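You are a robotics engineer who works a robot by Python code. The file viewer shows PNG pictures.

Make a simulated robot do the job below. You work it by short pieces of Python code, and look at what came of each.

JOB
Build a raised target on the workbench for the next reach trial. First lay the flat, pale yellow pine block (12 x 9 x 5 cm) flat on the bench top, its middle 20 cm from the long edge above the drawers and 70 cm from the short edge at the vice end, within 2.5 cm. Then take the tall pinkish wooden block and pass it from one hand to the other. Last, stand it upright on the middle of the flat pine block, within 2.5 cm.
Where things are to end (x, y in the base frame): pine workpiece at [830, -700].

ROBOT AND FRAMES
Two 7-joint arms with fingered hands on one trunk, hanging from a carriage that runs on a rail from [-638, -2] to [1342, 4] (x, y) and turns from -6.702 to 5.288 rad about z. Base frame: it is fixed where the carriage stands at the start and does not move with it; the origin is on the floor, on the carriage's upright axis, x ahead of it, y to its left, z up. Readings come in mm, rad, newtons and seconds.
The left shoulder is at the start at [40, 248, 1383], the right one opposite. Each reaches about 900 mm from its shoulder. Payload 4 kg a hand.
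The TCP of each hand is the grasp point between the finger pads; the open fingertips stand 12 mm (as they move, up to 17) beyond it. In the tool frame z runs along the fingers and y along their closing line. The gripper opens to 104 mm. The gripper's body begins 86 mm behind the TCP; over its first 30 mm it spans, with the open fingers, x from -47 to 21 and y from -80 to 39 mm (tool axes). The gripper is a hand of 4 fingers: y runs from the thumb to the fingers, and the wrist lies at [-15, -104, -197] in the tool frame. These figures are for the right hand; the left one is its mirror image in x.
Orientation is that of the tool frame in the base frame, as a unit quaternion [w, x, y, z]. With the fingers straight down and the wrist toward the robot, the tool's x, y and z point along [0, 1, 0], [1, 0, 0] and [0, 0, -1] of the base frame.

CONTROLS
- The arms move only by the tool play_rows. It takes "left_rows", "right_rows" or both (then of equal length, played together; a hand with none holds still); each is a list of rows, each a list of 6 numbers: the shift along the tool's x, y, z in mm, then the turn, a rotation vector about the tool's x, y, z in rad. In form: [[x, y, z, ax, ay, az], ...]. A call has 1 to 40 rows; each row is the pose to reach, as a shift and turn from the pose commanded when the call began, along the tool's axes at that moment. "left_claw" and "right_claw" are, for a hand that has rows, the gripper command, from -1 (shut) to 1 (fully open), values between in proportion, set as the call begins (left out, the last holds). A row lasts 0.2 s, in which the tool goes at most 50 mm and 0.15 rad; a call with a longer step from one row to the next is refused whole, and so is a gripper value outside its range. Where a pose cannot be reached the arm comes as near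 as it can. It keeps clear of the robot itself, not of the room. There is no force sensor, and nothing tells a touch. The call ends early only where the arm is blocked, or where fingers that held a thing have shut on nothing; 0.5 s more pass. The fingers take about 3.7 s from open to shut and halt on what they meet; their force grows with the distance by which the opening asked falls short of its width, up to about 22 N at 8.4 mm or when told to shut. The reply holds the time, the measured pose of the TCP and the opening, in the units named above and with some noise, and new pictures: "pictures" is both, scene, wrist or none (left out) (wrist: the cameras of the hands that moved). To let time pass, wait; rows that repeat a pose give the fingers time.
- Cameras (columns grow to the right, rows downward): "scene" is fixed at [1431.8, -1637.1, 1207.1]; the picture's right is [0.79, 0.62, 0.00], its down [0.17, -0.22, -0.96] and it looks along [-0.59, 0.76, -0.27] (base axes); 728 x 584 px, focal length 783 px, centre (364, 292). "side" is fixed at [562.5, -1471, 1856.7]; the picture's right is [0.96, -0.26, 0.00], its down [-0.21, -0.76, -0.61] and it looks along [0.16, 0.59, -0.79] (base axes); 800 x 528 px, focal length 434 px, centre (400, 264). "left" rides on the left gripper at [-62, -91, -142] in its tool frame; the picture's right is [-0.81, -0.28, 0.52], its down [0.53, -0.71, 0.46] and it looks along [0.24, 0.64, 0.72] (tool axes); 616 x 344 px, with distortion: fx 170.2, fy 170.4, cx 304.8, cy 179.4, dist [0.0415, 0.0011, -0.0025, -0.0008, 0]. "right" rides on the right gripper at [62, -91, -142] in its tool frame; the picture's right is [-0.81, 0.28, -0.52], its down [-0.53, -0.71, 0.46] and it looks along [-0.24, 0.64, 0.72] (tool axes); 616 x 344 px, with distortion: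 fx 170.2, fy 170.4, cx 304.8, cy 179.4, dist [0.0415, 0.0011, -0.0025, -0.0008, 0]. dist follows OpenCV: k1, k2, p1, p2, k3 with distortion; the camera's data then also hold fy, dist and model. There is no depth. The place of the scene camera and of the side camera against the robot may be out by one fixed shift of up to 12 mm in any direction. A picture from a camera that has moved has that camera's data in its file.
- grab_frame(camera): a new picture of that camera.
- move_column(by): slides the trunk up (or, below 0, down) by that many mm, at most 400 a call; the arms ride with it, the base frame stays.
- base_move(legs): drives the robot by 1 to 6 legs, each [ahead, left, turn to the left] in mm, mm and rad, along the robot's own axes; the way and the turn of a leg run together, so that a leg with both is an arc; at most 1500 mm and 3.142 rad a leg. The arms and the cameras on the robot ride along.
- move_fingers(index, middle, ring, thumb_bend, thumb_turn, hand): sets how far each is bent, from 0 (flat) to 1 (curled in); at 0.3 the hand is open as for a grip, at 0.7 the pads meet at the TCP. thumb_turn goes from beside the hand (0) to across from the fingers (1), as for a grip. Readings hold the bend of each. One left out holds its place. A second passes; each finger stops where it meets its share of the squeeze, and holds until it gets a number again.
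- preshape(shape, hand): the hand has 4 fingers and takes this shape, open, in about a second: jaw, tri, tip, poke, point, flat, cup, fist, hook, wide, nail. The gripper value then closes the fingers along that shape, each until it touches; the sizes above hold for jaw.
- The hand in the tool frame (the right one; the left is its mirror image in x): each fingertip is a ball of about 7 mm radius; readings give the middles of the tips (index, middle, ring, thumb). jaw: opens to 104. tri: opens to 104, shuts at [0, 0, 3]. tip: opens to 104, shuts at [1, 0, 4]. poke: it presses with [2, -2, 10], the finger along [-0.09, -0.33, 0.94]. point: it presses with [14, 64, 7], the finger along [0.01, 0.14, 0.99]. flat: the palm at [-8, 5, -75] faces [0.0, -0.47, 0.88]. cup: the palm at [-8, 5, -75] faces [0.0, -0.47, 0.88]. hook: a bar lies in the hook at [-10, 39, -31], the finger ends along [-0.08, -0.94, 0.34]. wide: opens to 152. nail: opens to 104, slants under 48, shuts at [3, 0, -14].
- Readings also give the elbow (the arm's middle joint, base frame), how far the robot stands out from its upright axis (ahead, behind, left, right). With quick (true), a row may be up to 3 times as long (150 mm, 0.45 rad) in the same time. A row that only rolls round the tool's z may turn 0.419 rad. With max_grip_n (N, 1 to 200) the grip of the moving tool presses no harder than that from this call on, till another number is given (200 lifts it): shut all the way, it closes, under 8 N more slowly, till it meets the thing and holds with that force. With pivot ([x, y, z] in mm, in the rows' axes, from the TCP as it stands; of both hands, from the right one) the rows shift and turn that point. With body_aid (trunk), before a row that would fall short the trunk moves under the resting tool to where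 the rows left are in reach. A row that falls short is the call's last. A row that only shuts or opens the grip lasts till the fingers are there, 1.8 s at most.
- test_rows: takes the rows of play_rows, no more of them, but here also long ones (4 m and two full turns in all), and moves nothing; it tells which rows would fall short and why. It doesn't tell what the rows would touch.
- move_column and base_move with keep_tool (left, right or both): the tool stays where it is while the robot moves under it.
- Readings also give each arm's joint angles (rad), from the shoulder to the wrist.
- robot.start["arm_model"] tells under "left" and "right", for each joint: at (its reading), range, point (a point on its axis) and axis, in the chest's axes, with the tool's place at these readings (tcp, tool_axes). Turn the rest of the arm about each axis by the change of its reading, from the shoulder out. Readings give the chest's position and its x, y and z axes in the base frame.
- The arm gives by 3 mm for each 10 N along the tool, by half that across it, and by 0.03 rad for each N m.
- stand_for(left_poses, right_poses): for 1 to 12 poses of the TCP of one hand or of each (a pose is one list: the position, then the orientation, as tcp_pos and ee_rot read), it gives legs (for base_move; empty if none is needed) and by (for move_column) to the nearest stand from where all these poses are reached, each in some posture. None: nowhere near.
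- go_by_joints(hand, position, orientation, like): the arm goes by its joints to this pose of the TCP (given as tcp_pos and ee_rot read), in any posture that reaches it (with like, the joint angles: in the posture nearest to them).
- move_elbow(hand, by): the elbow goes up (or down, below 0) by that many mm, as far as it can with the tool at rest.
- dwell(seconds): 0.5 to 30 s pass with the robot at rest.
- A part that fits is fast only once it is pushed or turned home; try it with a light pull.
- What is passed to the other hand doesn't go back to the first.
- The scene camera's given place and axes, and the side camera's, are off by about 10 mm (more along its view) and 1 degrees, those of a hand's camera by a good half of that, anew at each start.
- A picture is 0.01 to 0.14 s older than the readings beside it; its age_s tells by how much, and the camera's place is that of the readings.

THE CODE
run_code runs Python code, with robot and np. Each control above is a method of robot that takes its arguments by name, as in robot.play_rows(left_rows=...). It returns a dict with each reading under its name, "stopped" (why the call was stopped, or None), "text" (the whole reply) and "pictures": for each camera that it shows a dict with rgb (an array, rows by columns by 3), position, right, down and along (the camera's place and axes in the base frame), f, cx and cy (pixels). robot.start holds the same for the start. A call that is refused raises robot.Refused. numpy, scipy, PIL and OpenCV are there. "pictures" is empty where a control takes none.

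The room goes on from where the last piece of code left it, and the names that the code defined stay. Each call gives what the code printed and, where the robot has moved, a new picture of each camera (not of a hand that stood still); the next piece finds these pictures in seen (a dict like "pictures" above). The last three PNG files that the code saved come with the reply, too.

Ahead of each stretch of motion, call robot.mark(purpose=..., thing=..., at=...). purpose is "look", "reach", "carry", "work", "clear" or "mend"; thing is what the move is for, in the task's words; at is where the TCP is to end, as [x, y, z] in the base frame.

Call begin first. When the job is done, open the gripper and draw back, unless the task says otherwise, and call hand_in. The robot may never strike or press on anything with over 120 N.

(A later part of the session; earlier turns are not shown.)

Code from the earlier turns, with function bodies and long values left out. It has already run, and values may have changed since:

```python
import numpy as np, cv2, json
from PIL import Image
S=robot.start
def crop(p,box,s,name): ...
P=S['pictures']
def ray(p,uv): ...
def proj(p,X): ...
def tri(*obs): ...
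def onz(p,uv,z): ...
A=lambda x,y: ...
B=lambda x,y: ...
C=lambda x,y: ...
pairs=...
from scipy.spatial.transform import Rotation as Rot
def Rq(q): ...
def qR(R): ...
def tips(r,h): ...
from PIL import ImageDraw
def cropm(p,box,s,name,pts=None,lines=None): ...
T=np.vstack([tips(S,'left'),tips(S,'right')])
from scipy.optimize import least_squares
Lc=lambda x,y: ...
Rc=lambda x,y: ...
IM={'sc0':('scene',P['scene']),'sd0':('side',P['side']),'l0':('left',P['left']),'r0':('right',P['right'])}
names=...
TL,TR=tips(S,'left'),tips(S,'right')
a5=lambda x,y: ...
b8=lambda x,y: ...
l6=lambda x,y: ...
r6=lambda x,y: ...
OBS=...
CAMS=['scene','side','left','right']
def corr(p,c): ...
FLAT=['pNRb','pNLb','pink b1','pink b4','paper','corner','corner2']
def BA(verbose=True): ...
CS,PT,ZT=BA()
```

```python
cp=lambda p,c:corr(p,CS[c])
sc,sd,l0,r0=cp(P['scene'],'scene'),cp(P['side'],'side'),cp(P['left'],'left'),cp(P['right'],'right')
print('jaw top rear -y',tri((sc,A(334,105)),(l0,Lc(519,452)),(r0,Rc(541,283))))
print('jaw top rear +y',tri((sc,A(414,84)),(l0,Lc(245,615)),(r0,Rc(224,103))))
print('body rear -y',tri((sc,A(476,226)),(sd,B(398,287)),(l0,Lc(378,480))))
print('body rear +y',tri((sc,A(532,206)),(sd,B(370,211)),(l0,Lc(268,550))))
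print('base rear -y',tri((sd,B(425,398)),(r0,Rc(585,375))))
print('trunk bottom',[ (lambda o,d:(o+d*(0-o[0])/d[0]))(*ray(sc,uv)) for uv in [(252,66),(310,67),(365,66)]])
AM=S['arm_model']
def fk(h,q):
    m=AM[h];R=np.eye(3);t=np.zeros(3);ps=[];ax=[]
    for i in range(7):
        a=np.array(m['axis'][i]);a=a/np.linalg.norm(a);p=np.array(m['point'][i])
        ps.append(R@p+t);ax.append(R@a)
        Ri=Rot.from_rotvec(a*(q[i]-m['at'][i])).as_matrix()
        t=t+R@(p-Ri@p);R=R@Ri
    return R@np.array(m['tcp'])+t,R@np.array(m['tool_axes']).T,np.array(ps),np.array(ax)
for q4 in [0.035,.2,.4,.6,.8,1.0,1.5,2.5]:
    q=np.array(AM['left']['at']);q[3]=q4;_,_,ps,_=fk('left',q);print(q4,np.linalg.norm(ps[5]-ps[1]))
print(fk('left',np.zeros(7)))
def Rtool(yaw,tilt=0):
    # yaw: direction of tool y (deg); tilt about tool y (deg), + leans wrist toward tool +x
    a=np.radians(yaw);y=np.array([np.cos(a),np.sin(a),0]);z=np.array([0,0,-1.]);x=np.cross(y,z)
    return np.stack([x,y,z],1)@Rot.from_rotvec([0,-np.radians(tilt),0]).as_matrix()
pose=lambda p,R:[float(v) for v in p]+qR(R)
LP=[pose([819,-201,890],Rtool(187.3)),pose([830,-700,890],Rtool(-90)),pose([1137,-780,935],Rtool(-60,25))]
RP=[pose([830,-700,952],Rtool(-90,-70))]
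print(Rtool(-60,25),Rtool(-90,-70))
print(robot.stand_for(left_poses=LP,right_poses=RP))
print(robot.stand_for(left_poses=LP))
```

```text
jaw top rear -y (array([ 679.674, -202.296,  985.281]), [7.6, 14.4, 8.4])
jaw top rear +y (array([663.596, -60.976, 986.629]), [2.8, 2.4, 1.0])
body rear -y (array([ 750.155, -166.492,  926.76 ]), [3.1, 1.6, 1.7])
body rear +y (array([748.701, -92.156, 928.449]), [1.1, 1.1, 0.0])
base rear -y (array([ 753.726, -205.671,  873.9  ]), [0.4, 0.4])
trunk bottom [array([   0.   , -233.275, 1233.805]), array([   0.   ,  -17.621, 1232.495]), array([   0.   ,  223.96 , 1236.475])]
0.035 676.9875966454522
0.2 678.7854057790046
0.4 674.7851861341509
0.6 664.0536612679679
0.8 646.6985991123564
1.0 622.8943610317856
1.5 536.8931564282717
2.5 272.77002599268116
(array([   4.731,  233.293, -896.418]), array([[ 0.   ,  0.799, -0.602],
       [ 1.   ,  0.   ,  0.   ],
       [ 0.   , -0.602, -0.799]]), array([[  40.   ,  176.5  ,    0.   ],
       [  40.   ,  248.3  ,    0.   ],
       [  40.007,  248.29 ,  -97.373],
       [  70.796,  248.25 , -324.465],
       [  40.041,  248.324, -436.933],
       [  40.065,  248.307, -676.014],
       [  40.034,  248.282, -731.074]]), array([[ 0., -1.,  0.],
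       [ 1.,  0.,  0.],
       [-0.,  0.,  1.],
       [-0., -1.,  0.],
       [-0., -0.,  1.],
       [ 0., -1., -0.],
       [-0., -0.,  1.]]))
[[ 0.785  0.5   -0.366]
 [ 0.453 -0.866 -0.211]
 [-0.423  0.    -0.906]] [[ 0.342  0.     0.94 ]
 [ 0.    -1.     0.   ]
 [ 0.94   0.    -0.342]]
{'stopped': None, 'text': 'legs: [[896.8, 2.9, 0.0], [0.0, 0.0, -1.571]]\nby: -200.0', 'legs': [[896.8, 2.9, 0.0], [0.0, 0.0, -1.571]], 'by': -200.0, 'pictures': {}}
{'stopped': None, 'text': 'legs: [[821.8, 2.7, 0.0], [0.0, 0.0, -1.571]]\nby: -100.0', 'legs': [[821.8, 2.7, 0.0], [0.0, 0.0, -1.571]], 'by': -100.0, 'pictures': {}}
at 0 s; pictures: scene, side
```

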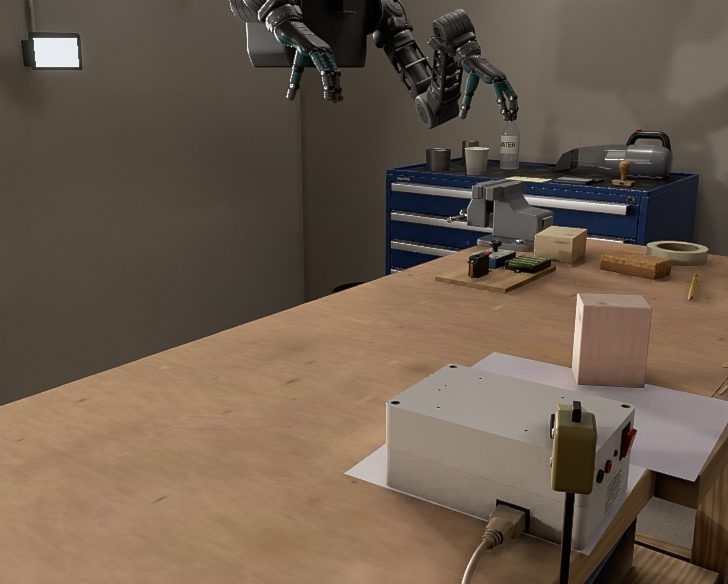

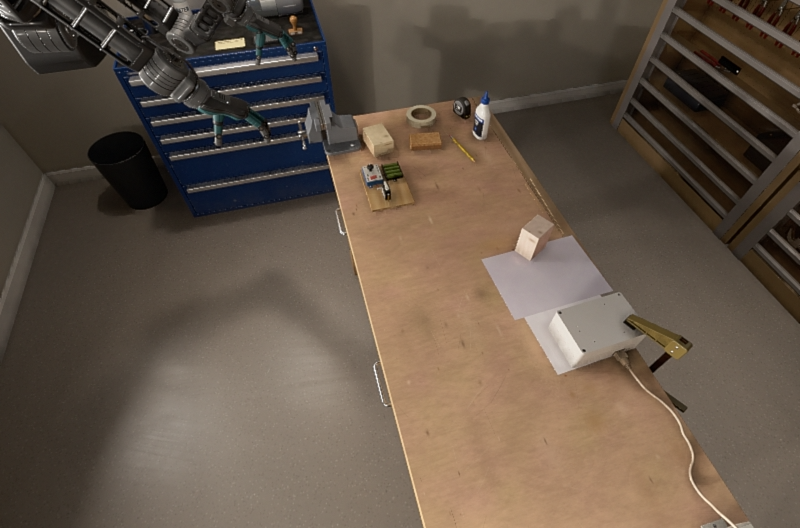

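```python
print('stamp top',tri((sc,A(818,5)),(sd,(294.3,15))))
print('cabinet corner',tri((sc,A(912,127)),(sd,(324,41))))
o,d=ray(sc,(510,118));print('bottle ray',[ (o+d*(y-o[1])/d[1]).round() for y in (500,700,900)])
from scipy.spatial.transform import Slerp
from scipy.interpolate import BSpline
def path(pts,R0,R1,vmax=42,wmax=.12,rspan=(0,1),n=None):
    pts=np.array(pts,float);k=min(3,len(pts)-1)
    kn=np.r_[[0]*k,np.linspace(0,1,len(pts)-k+1),[1]*k]
    X=BSpline(kn,pts,k)(np.linspace(0,1,400));s=np.r_[0,np.cumsum(np.linalg.norm(np.diff(X,axis=0),axis=1))]
    s=s/s[-1] if s[-1]>1e-6 else np.linspace(0,1,400)
    sl=Slerp([0,1],Rot.from_matrix([R0,R1]))
    def make(n):
        t=np.linspace(0,1,201);v=np.minimum(1,np.minimum(t,1-t)/.25+.08);c=np.r_[0,np.cumsum((v[1:]+v[:-1])/2)];c/=c[-1]
        u=np.interp(np.arange(n+1)/n,t,c)
        Ps=np.stack([np.interp(u,s,X[:,i]) for i in range(3)],1)
        w=np.clip((u-rspan[0])/(rspan[1]-rspan[0]),0,1)
        if rspan!=(0,1): w=.5*w+.5*w*w*(3-2*w)
        return Ps,sl(w)
    for m in ([n] if n else range(2,80)):
        Ps,Rs=make(m)
        if np.linalg.norm(np.diff(Ps,axis=0),axis=1).max()<=vmax and (Rs[:-1].inv()*Rs[1:]).magnitude().max()<=wmax: break
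    return list(zip(Ps[1:],Rs[1:].as_matrix()))
def cur(h,r=None):
    r=r or LAST;return np.array(r[h+'_tcp_pos'],float),Rq(r[h+'_ee_rot'])
def rows(pl,p0,R0): return [[float(v) for v in np.r_[R0.T@(p-p0),Rot.from_matrix(R0.T@R).as_rotvec()]] for p,R in pl]
def simik(h,q,pl,cpos,cR):
    q=np.array(q,float);rg=np.array(AM[h]['range']);out=[]
    for p,R in pl:
        pc=cR.T@(p-cpos);Rc_=cR.T@R
        for it in range(40):
            t,Rt,ps,ax=fk(h,q);e=np.r_[(pc-t)/300,Rot.from_matrix(Rc_@Rt.T).as_rotvec()]
            if np.linalg.norm(e)<1e-4:break
            J=np.vstack([np.cross(ax,t-ps).T/300,ax.T]);q=np.clip(q+J.T@np.linalg.solve(J@J.T+1e-3*np.eye(6),e),rg[:,0],rg[:,1])
        out.append((q.copy(),cR@ps[3]+cpos,cR@ps[5]+cpos,np.linalg.norm(e)))
    return out
cpos=np.array([822,3,1383.7]);cR=Rot.from_euler('z',-90,degrees=True).as_matrix()
pl=path([[811,-527,1120],[815,-300,1090],[819,-197,1040],[819,-197,895]],Rtool(-90),Rtool(187.3),rspan=(0,.8))
for o in simik('left',S['left_joint angles'],pl,cpos,cR)[::3]: print(o)
LAST=S
def show(r,hs=('left','right')):
    global LAST;LAST=r
    print('stopped',r['stopped'],'clock',r.get('clock'),'base',r.get('robot x, y, heading'),'chest',r.get('chest position'))
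    for h in hs:
        for k in ['tcp_pos','ee_rot','grip_width','bend','fingertips','joint angles','elbow']: print(' ',h,k,r[h+'_'+k])
```

```text
stamp top (array([635.534, 655.561, 968.266]), [4.9, 4.9])
cabinet corner (array([744.038, 543.728, 896.729]), [0.4, 0.4])
bottle ray [array([ 332.,  500., 1087.]), array([ 229.,  700., 1075.]), array([ 126.,  900., 1063.])]
(array([ 0.587,  0.033, -0.732,  1.845, -0.011, -1.775,  0.723]), array([1060.571, -236.001, 1125.766]), array([ 826.918, -418.886, 1316.791]), np.float64(6.481001593294482e-05))
(array([ 0.522,  0.082, -0.756,  1.969,  0.021, -1.782,  0.682]), array([1075.858, -218.464, 1113.023]), array([ 837.338, -386.16 , 1311.813]), np.float64(2.0501539569184083e-06))
(array([ 0.408,  0.197, -0.792,  2.177,  0.139, -1.735,  0.549]), array([1112.21 , -184.886, 1096.299]), array([ 864.165, -331.239, 1300.224]), np.float64(7.122525435681618e-06))
(array([ 0.305,  0.342, -0.824,  2.341,  0.317, -1.62 ,  0.352]), array([1157.803, -150.884, 1091.126]), array([ 893.877, -285.664, 1282.72 ]), np.float64(7.982993803653892e-06))
(array([ 0.223,  0.49 , -0.879,  2.429,  0.483, -1.468,  0.123]), array([1202.153, -121.882, 1097.98 ]), array([ 914.444, -251.784, 1255.713]), np.float64(8.21136349203966e-06))
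(array([ 0.157,  0.61 , -0.974,  2.429,  0.571, -1.301, -0.109]), array([1235.289,  -97.982, 1109.317]), array([ 922.813, -225.752, 1212.098]), np.float64(9.254846163595797e-06))
(array([ 0.08 ,  0.666, -1.061,  2.335,  0.535, -1.125, -0.245]), array([1249.64 ,  -73.635, 1114.031]), array([ 924.254, -205.351, 1150.169]), np.float64(8.998953582369317e-06))
(array([ 0.039,  0.667, -1.093,  2.227,  0.498, -1.004, -0.29 ]), array([1249.527,  -61.736, 1112.606]), array([ 924.491, -198.872, 1103.888]), np.float64(1.809376011015475e-06))
at 0 s; pictures: none, as the robot has not moved
```

```python
robot.mark(purpose='reach',thing='flat pale yellow pine block',at=[819,-197,895])
r=robot.base_move(legs=[[799,1.0,0],[0,0,-1.572]]);show(r);print(r['text'][:300])
```

```text
stopped None clock 8.0 base [795.5, 4.5, -1.573] chest [792.7, 1.6, 1382.6]
  left tcp_pos [782.2, -527.9, 1119.8]
  left ee_rot [0.001, 1.0, -0.001, 0.0]
  left grip_width 103.6
  left bend [0.3, 0.3, 0.3, 0.3, 0.97]
  left fingertips [[-6.0, 58.2, 2.8], [10.9, 59.8, 3.6], [27.5, 60.9, 0.0], [-0.4, -58.8, 2.5]]
  left joint angles [0.593, 0.031, -0.726, 1.833, -0.012, -1.773, 0.724]
  left elbow [1028.6, -238.5, 1128.4]
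  right tcp_pos [311.2, -412.7, 1173.4]
  right ee_rot [0.001, 1.0, 0.0, -0.001]
  right grip_width 103.7
  right bend [0.3, 0.3, 0.3, 0.3, 0.97]
  right fingertips [[6.5, 58.4, 3.1], [-11.3, 58.7, 3.9], [-28.0, 58.6, 0.2], [-0.3, -59.4, 1.6]]
  right joint angles [-0.079, 2.532, -0.632, 2.178, 0.724, 0.072, 1.573]
  right elbow [341.6, -79.7, 1634.6]
clock: 8.0
left_tcp_pos: [782.2, -527.9, 1119.8]
left_ee_rot: [0.001, 1.0, -0.001, 0.0]
left_grip_width: 103.6
left_shape: jaw
left_bend: [0.3, 0.3, 0.3, 0.3, 0.97]
left_fingertips: [[-6.0, 58.2, 2.8], [10.9, 59.8, 3.6], [27.5, 60.9, 0.0], [-0.4, -58.8, 2.5]]
left_joint angles: [0.593, 0.031, -0.726
at 8 s; pictures: scene, right, left, side
```

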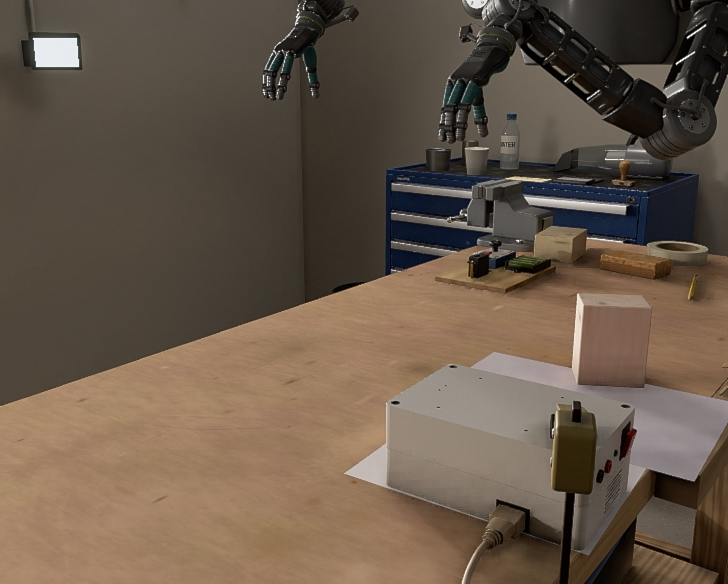

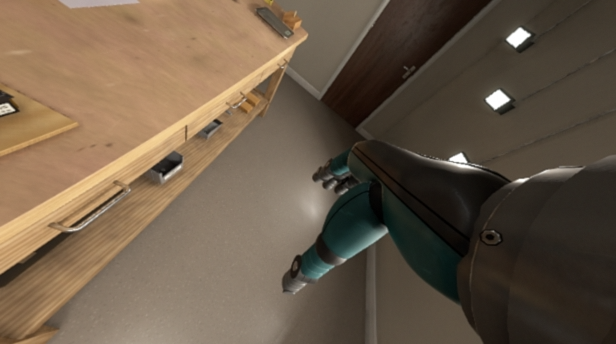

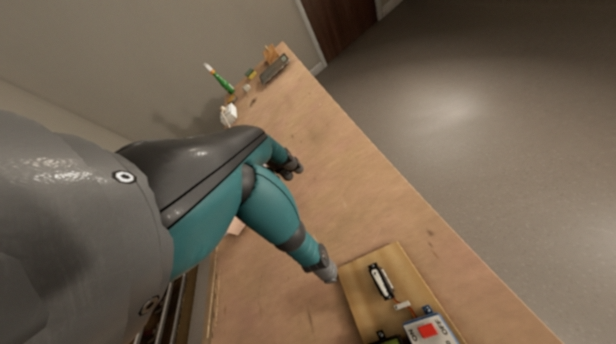

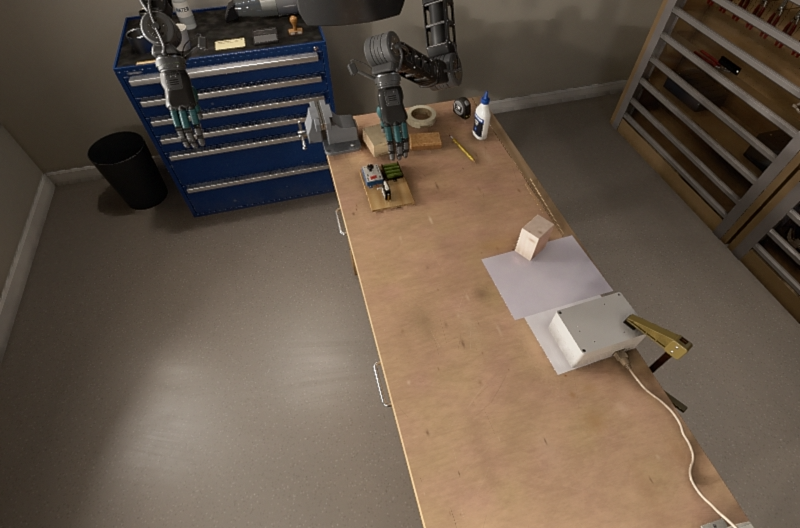

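```python
P1=dict(seen);S1=LAST
T=np.vstack([tips(S1,'left'),tips(S1,'right')])
cropm(cp(P1['scene'],'scene'),(250,50,500,160),5,'a.png',T)
cropm(cp(P1['side'],'side'),(165,100,425,180),5,'b.png',T)
cropm(cp(P1['left'],'left'),(200,190,480,344),5,'c.png',np.array([PT[k] for k in ['board1','board2','red','pink t4','pink t3','pink b4']]))
def chest(r=None):
    r=r or LAST;return np.array(r['chest position']),np.array(r['chest axes']).T
print(chest())
p0,R0=cur('left')
pl=path([p0,[800,-370,1055],[819,-200,1015],[819,-197,965]],R0,Rtool(187.3),rspan=(0,.92))
print(len(pl))
for o,w in zip(simik('left',LAST['left_joint angles'],pl,*chest()),pl): print(w[0].round(),o[0],o[1].round())
print(robot.test_rows(left_rows=rows(pl,p0,R0))['text'])
```

```text
(array([ 792.7,    1.6, 1382.6]), array([[-0.002,  1.   ,  0.   ],
       [-1.   , -0.002, -0.   ],
       [-0.   , -0.   ,  1.   ]]))
21
[ 783. -524. 1118.] [ 0.583  0.038 -0.73   1.851 -0.011 -1.775  0.721] [1032. -237. 1124.]
[ 783. -517. 1115.] [ 0.565  0.052 -0.735  1.88  -0.005 -1.773  0.713] [1037. -232. 1120.]
[ 785. -505. 1111.] [ 0.537  0.074 -0.743  1.922  0.008 -1.767  0.697] [1043. -225. 1115.]
[ 787. -489. 1105.] [ 0.501  0.105 -0.753  1.978  0.029 -1.754  0.671] [1054. -215. 1108.]
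[ 789. -470. 1097.] [ 0.457  0.148 -0.763  2.045  0.064 -1.73   0.63 ] [1067. -202. 1102.]
[ 791. -449. 1089.] [ 0.412  0.198 -0.772  2.112  0.111 -1.697  0.578] [1083. -188. 1096.]
[ 793. -428. 1082.] [ 0.37   0.251 -0.779  2.173  0.166 -1.657  0.518] [1100. -175. 1092.]
[ 796. -406. 1074.] [ 0.331  0.306 -0.784  2.228  0.227 -1.611  0.451] [1118. -162. 1091.]
[ 798. -385. 1066.] [ 0.295  0.363 -0.79   2.276  0.293 -1.561  0.379] [1135. -150. 1091.]
[ 801. -364. 1059.] [ 0.264  0.42  -0.797  2.317  0.362 -1.509  0.301] [1153. -139. 1093.]
[ 803. -343. 1051.] [ 0.236  0.477 -0.806  2.351  0.429 -1.457  0.22 ] [1170. -130. 1097.]
[ 805. -322. 1044.] [ 0.211  0.531 -0.82   2.379  0.492 -1.407  0.137] [1186. -121. 1102.]
[ 808. -301. 1035.] [ 0.19   0.582 -0.838  2.403  0.549 -1.36   0.055] [1200. -113. 1108.]
[ 810. -280. 1027.] [ 0.169  0.628 -0.86   2.422  0.594 -1.317 -0.025] [1213. -106. 1114.]
[ 812. -259. 1018.] [ 0.148  0.67  -0.887  2.437  0.627 -1.278 -0.098] [1223.  -98. 1119.]
[ 814. -239. 1008.] [ 0.125  0.707 -0.918  2.448  0.643 -1.239 -0.164] [1233.  -91. 1124.]
[ 816. -221.  997.] [ 0.1    0.737 -0.949  2.453  0.644 -1.202 -0.217] [1240.  -83. 1128.]
[ 818. -208.  986.] [ 0.072  0.757 -0.973  2.452  0.624 -1.169 -0.244] [1245.  -75. 1131.]
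[ 819. -201.  977.] [ 0.045  0.768 -0.988  2.445  0.593 -1.139 -0.248] [1248.  -68. 1132.]
[ 819. -198.  969.] [ 0.031  0.772 -0.996  2.433  0.578 -1.118 -0.255] [1249.  -64. 1133.]
[ 819. -197.  965.] [ 0.026  0.773 -1.     2.424  0.574 -1.107 -0.259] [1249.  -63. 1133.]
every row is in reach
left fingertips at the last pose, as now bent (base frame): [[762.0, -198.0, 963.0], [763.0, -215.0, 962.0], [764.0, -232.0, 966.0], [878.0, -189.0, 964.0]]
at 8 s; pictures: scene, side, a.png, b.png, c.png
```

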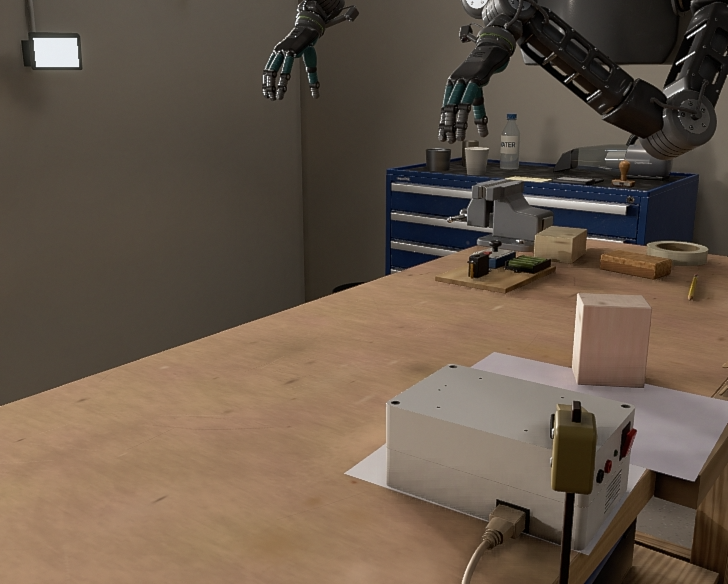

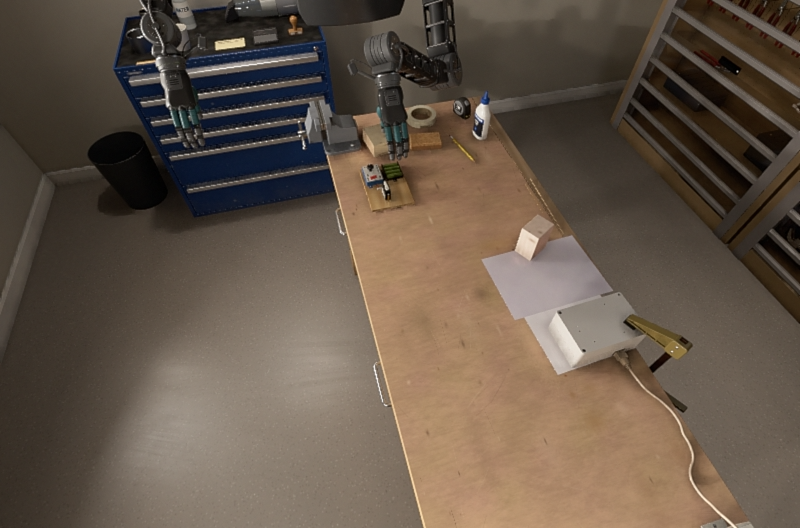

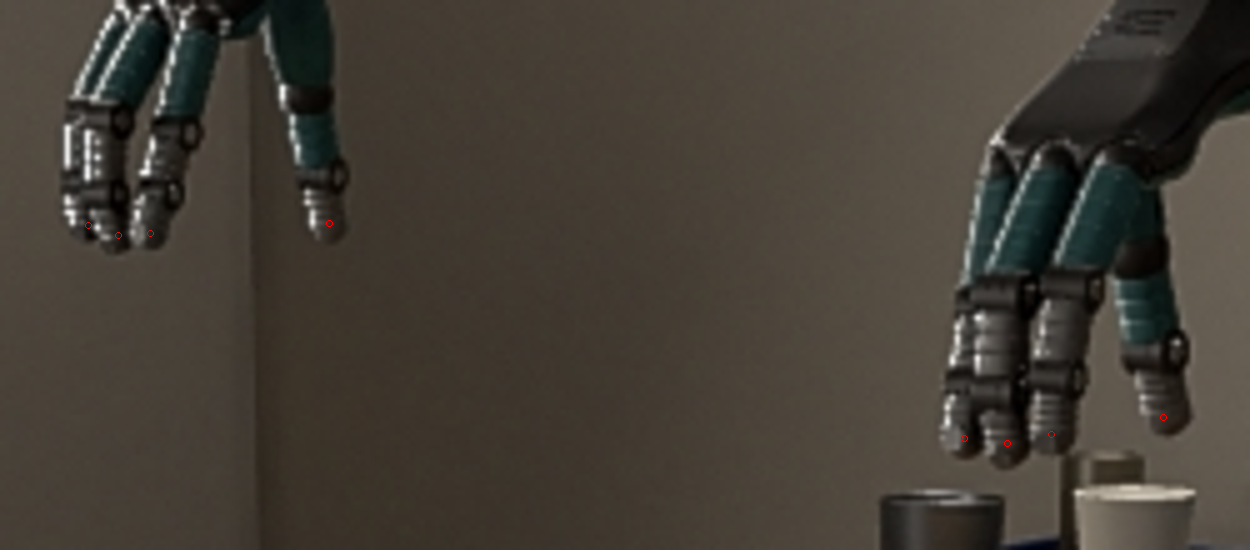

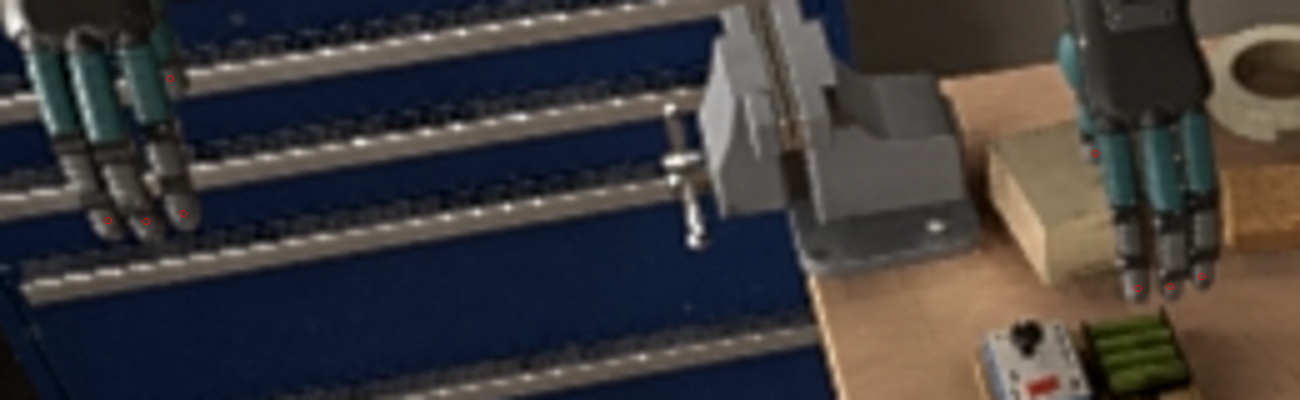

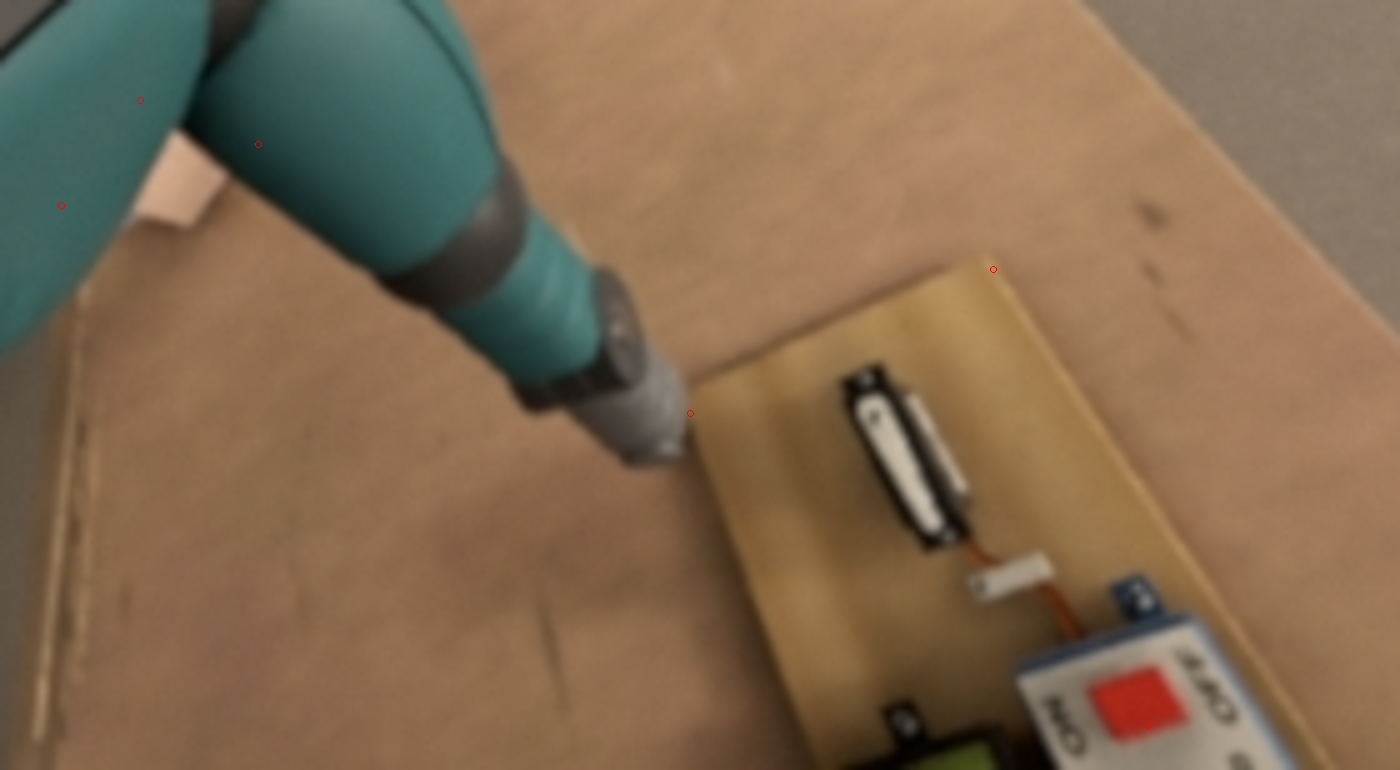

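```python
IM['l1']=('left',P1['left']);IM['r1']=('right',P1['right'])
c5=lambda x,y:(200+x/5,190+y/5)
OBS+=[('l1','board1',c5(987,257),.7),('l1','board2',c5(687,394),1),('l1','red',c5(1138,703),.7)]
TL,TR=tips(S1,'left'),tips(S1,'right')
a5=lambda x,y:(250+x/5,50+y/5); b5=lambda x,y:(165+x/5,100+y/5)
OBS+=[('sc0',TR[0],a5(148,233),1),('sc0',TR[1],a5(114,237),1),('sc0',TR[3],a5(327,225),1),('sc0',TL[0],a5(960,438),1),('sc0',TL[1],a5(1007,446),1),('sc0',TL[2],a5(1052,436),1),('sc0',TL[3],a5(1167,412),1),
('sd0',TR[0],b5(184,215),1),('sd0',TR[1],b5(147,225),1),('sd0',TR[2],b5(107,222),1),('sd0',TL[0],b5(1136,287),1),('sd0',TL[1],b5(1171,285),1),('sd0',TL[2],b5(1203,275),1)]
CS,PT,ZT=BA()
cropm(cp(P1['right'],'right'),(0,0,200,170),5,'a.png',np.array([PT[k] for k in ['board1','board2','paper']]),[([630,0,ZT],[630,-1800,ZT])])
```

```text
cost 24.425539190137528 ztop 861.0840398422475 1.4863315396444363
scene [  0.006   0.006   0.008  -3.169  -0.621 -20.423]
side [-0.013 -0.007 -0.001  0.598 -4.15  18.257]
left [-0.007  0.003 -0.002 -3.587 -1.277  0.335]
right [ 0.003 -0.006  0.004 -2.292 -7.972 -1.521]
ballm [ 560.5 -205.2  906.6] [1.1 1.1 1.5]
ballp [560.5 -52.6 907.8] [1.5 1.6 2.5]
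board1 [ 723.6 -517.3  867.9] [1.  1.2 1.3]
board2 [ 860.4 -516.7  867.9] [1.4 1.7 1.5]
board3 [ 725.  -320.8  866.4] [2.7 1.9 3.3]
corner [633.9  -0.8 861. ] [1.9 1.8 1.7]
corner2 [1283.2   -6.5  860.9] [7.6 3.6 1.8]
glue [1187.7 -241.2 1035.1] [3.2 2.5 2.4]
pFL [ 775.6 -153.   909.6] [1.5 2.  1.7]
pFR [ 846.7 -143.7  909.3] [1.6 1.8 1.6]
pNL [ 788.2 -260.1  909.5] [1.5 1.5 1.4]
pNLb [ 790.1 -260.7  860.9] [2.  1.6 1.6]
pNR [ 862.1 -251.3  909. ] [1.5 1.7 1.5]
pNRb [ 862.  -247.9  860.9] [1.8 3.2 1.6]
paper [ 983.9 -782.1  861. ] [1.6 2.3 1.6]
pencil [1117.6 -376.3  859.8] [1.9 2.5 1.8]
pink b1 [1116.6 -822.8  861.2] [1.8 2.5 1.6]
pink b4 [1088.9 -776.3  861.7] [1.7 2.5 1.6]
pink t1 [1117.1 -822.5  957.6] [1.7 2.7 1.6]
pink t2 [1181.  -785.7  957.2] [1.8 2.8 1.7]
pink t3 [1154.7 -739.1  957.1] [1.8 2.8 1.6]
pink t4 [1089.8 -776.2  957.4] [1.7 2.6 1.6]
red [ 757.7 -398.4  894. ] [1.1 1.2 1.4]
[]
at 8 s; pictures: a.png
```

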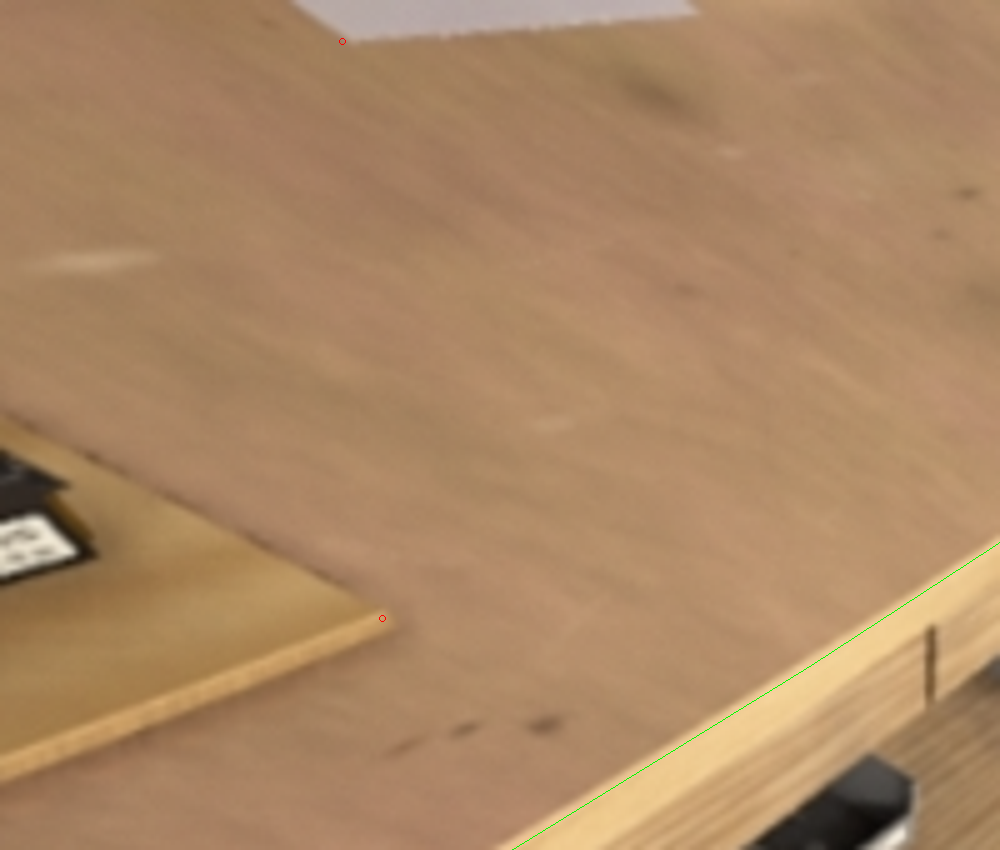

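```python
Rp=Rtool(187.0)
pc=np.mean([PT[k] for k in ['pFL','pFR','pNL','pNR']],0);print(pc)
G=pc-4*Rp[:,0];G[2]=894
p0,R0=cur('left')
pl=path([p0,[800,-370,1055],G+[0,-3,115],G+[0,0,58]],R0,Rp,rspan=(0,.92),wmax=.14)
robot.mark(purpose='reach',thing='flat pale yellow pine block',at=G.tolist())
r=robot.play_rows(left_rows=rows(pl,p0,R0),left_claw=1);show(r,['left']);print(G,qR(Rp))
def boxl(c,R,d):
    import itertools
    V={s:np.array(c)+R@(np.array(s)*np.array(d)/2) for s in itertools.product([-1,1],repeat=3)}
    return [(V[a],V[b]) for a in V for b in V if a<b and sum(x!=y for x,y in zip(a,b))==1]
def grab(c): return robot.grab_frame(camera=c)['pictures'][c]
PD=[108,73,48.4]
bl=boxl(pc-[0,0,24.2],Rp,PD)
P2={c:grab(c) for c in ['left','scene','side']}
cropm(cp(P2['left'],'left'),(240,130,440,320),5,'a.png',tips(r,'left'),bl)
cropm(cp(P2['scene'],'scene'),(460,130,660,290),5,'b.png',tips(r,'left'),bl)
cropm(cp(P2['side'],'side'),(320,60,460,180),7,'c.png',tips(r,'left'),bl)
```

```text
[ 818.17  -202.004  909.343]
stopped None clock 12.0 base [795.5, 4.5, -1.573] chest [792.9, 1.6, 1382.7]
  left tcp_pos [819.6, -198.6, 953.4]
  left ee_rot [-0.002, 0.749, -0.662, 0.001]
  left grip_width 103.7
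  left bend [0.3, 0.3, 0.3, 0.3, 0.97]
  left fingertips [[-6.0, 58.2, 2.8], [10.9, 59.8, 3.6], [27.5, 60.9, 0.0], [-0.4, -58.8, 2.5]]
  left joint angles [0.199, 0.827, -1.173, 2.388, 0.578, -1.018, -0.157]
  left elbow [1259.8, -97.6, 1149.0]
[ 817.682 -198.034  894.   ] [0.0, 0.7489557207890021, -0.6626200482157376, 0.0]
at 12 s; pictures: scene, left, side, a.png, b.png, c.png
```

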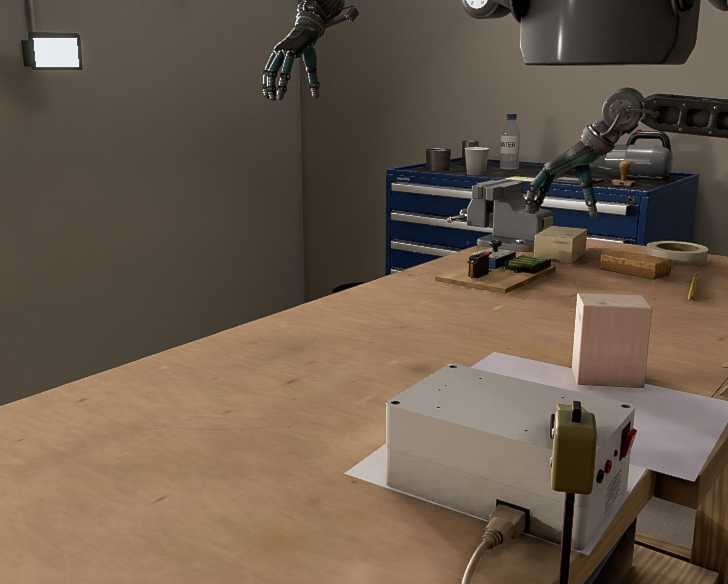

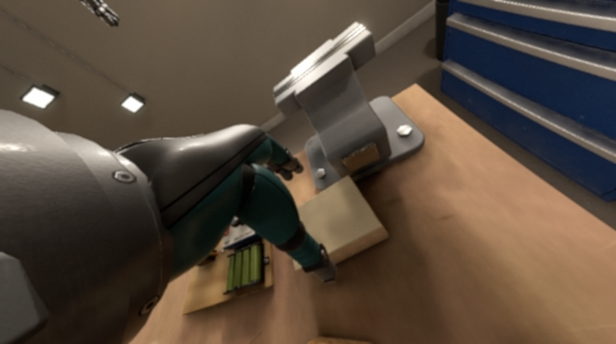

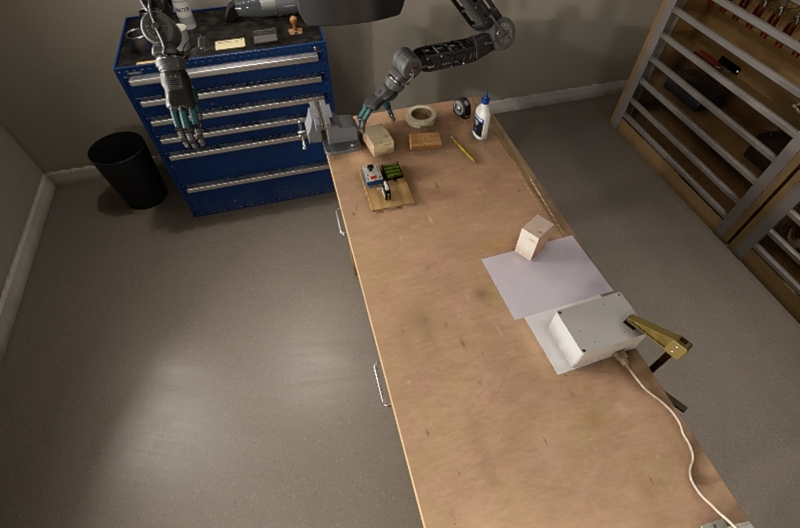

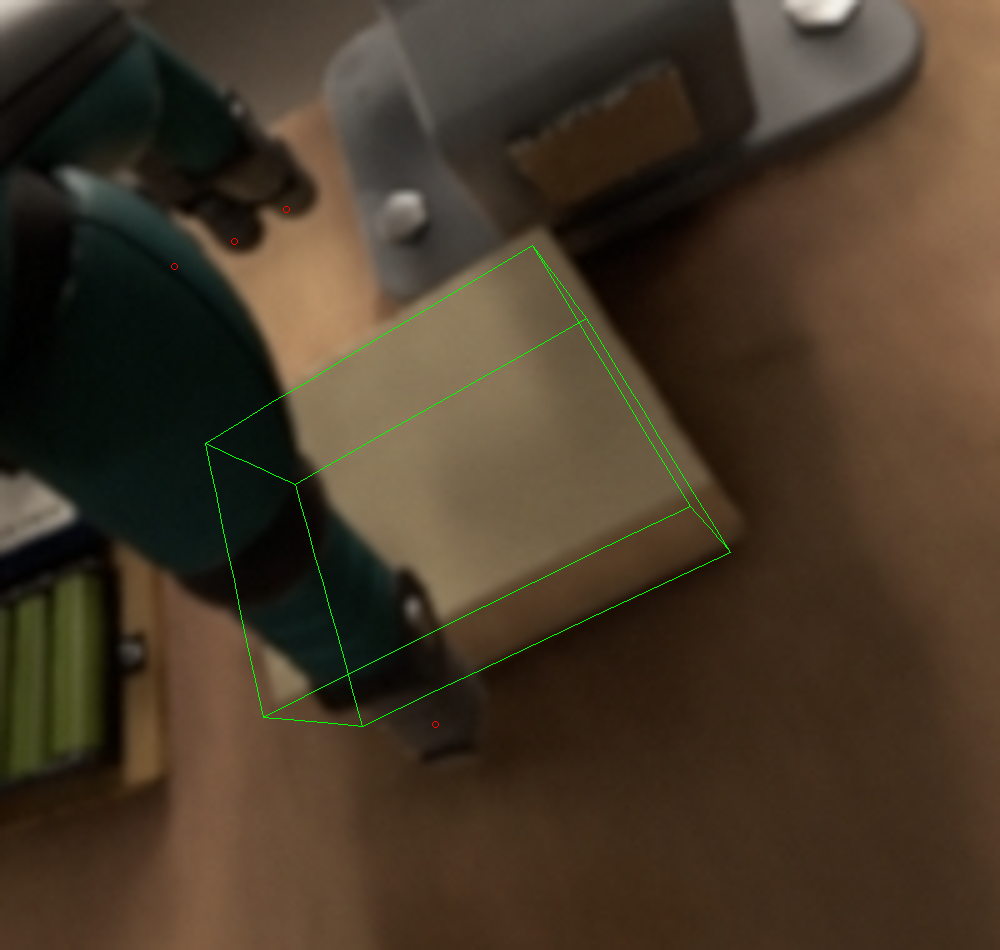

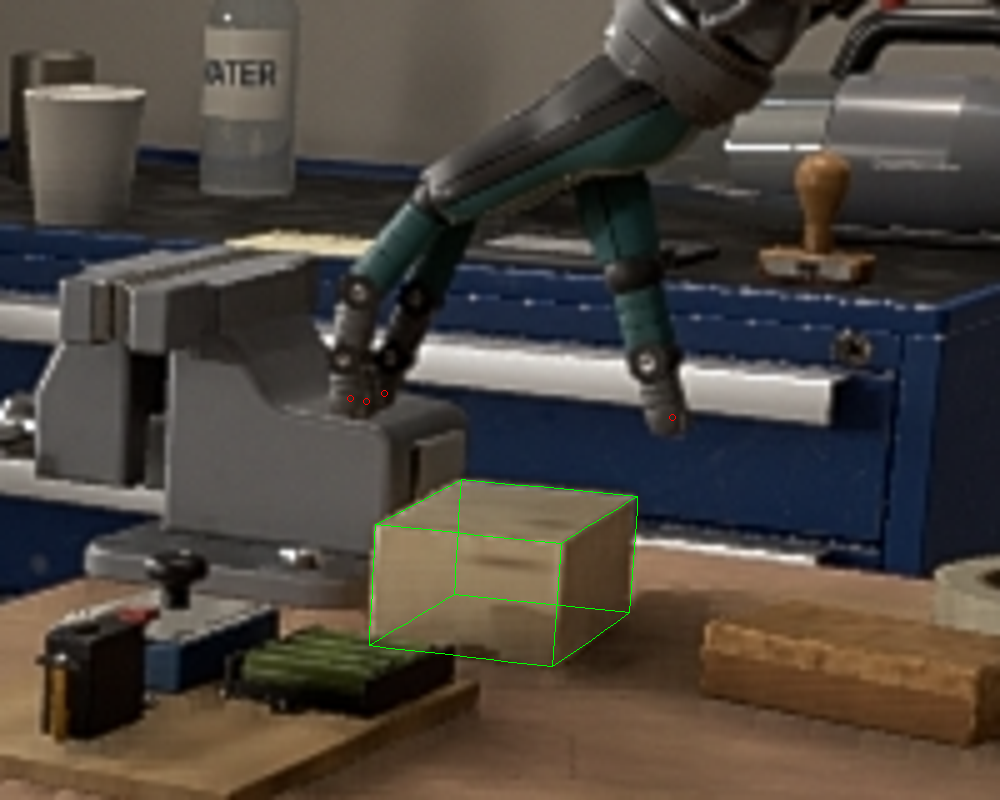

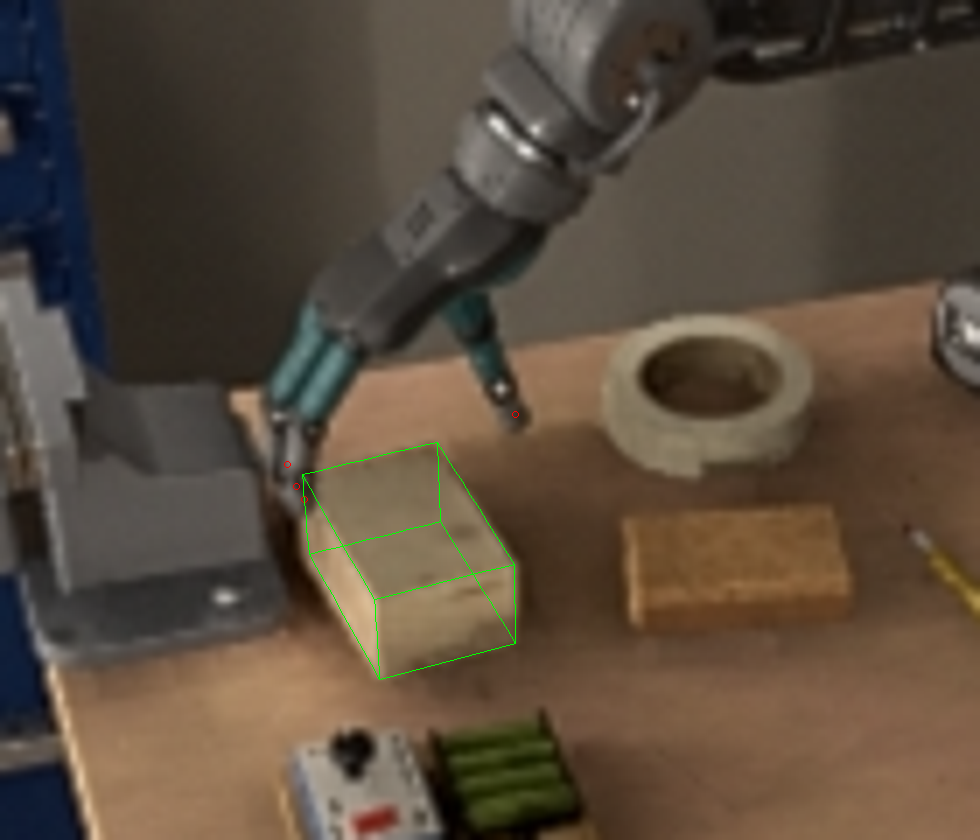

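```python
IM['l2']=('left',P2['left']);c5=lambda x,y:(240+x/5,130+y/5)
OBS+=[('l2','pFL',c5(540,226),1),('l2','pFR',c5(705,485),1.2),('l2','pNR',c5(277,705),1),('l2','corner',(416,83.5),1),('l2','board2',(184,313),1.2)]
CS,PT,ZT=BA(False)
pc=np.mean([PT[k] for k in ['pFL','pFR','pNL','pNR']],0);print(pc,ZT,CS['left'])
G=pc-4*Rp[:,0];G[2]=894
p0,R0=cur('left')
pl=path([p0,G+[0,0,30],G],R0,Rp,vmax=16)
r=robot.play_rows(left_rows=rows(pl,p0,R0));show(r,['left'])
if r['stopped'] is None:
    r=robot.play_rows(left_rows=[[0]*6],left_claw=-1);show(r,['left'])
bl=boxl(pc-[0,0,24.2],Rp,PD)
P3={c:grab(c) for c in ['left','scene','side']}
cropm(cp(P3['left'],'left'),(240,110,460,320),4,'a.png',tips(r,'left'),bl)
cropm(cp(P3['scene'],'scene'),(460,130,660,290),5,'b.png',tips(r,'left'),bl)
cropm(cp(P3['side'],'side'),(320,60,460,180),7,'c.png',tips(r,'left'),bl)
```

```text
[ 817.201 -199.506  909.216] 860.8075163857657 [-0.01   0.002 -0.005 -4.12  -0.137 -0.168]
stopped None clock 13.3 base [795.5, 4.5, -1.573] chest [792.8, 1.6, 1382.7]
  left tcp_pos [815.0, -193.9, 891.7]
  left ee_rot [0.001, 0.749, -0.663, 0.0]
  left grip_width 103.7
  left bend [0.3, 0.3, 0.3, 0.3, 0.97]
  left fingertips [[-6.0, 58.2, 2.8], [10.9, 59.8, 3.6], [27.5, 60.9, 0.0], [-0.4, -58.8, 2.5]]
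  left joint angles [0.148, 0.794, -1.22, 2.227, 0.52, -0.873, -0.216]
  left elbow [1251.8, -84.8, 1138.2]
stopped None clock 15.2 base [795.5, 4.5, -1.573] chest [792.9, 1.6, 1382.7]
  left tcp_pos [815.3, -194.0, 891.7]
  left ee_rot [0.001, 0.749, -0.663, 0.0]
  left grip_width 68.2
  left bend [0.44, 0.44, 0.45, 0.44, 0.99]
  left fingertips [[-5.5, 41.5, 3.7], [11.3, 41.1, 4.5], [27.9, 40.5, 0.3], [-1.4, -43.3, 3.0]]
  left joint angles [0.148, 0.796, -1.22, 2.227, 0.52, -0.873, -0.216]
  left elbow [1251.8, -84.8, 1138.2]
at 15 s; pictures: scene, left, side, a.png, b.png, c.png
```

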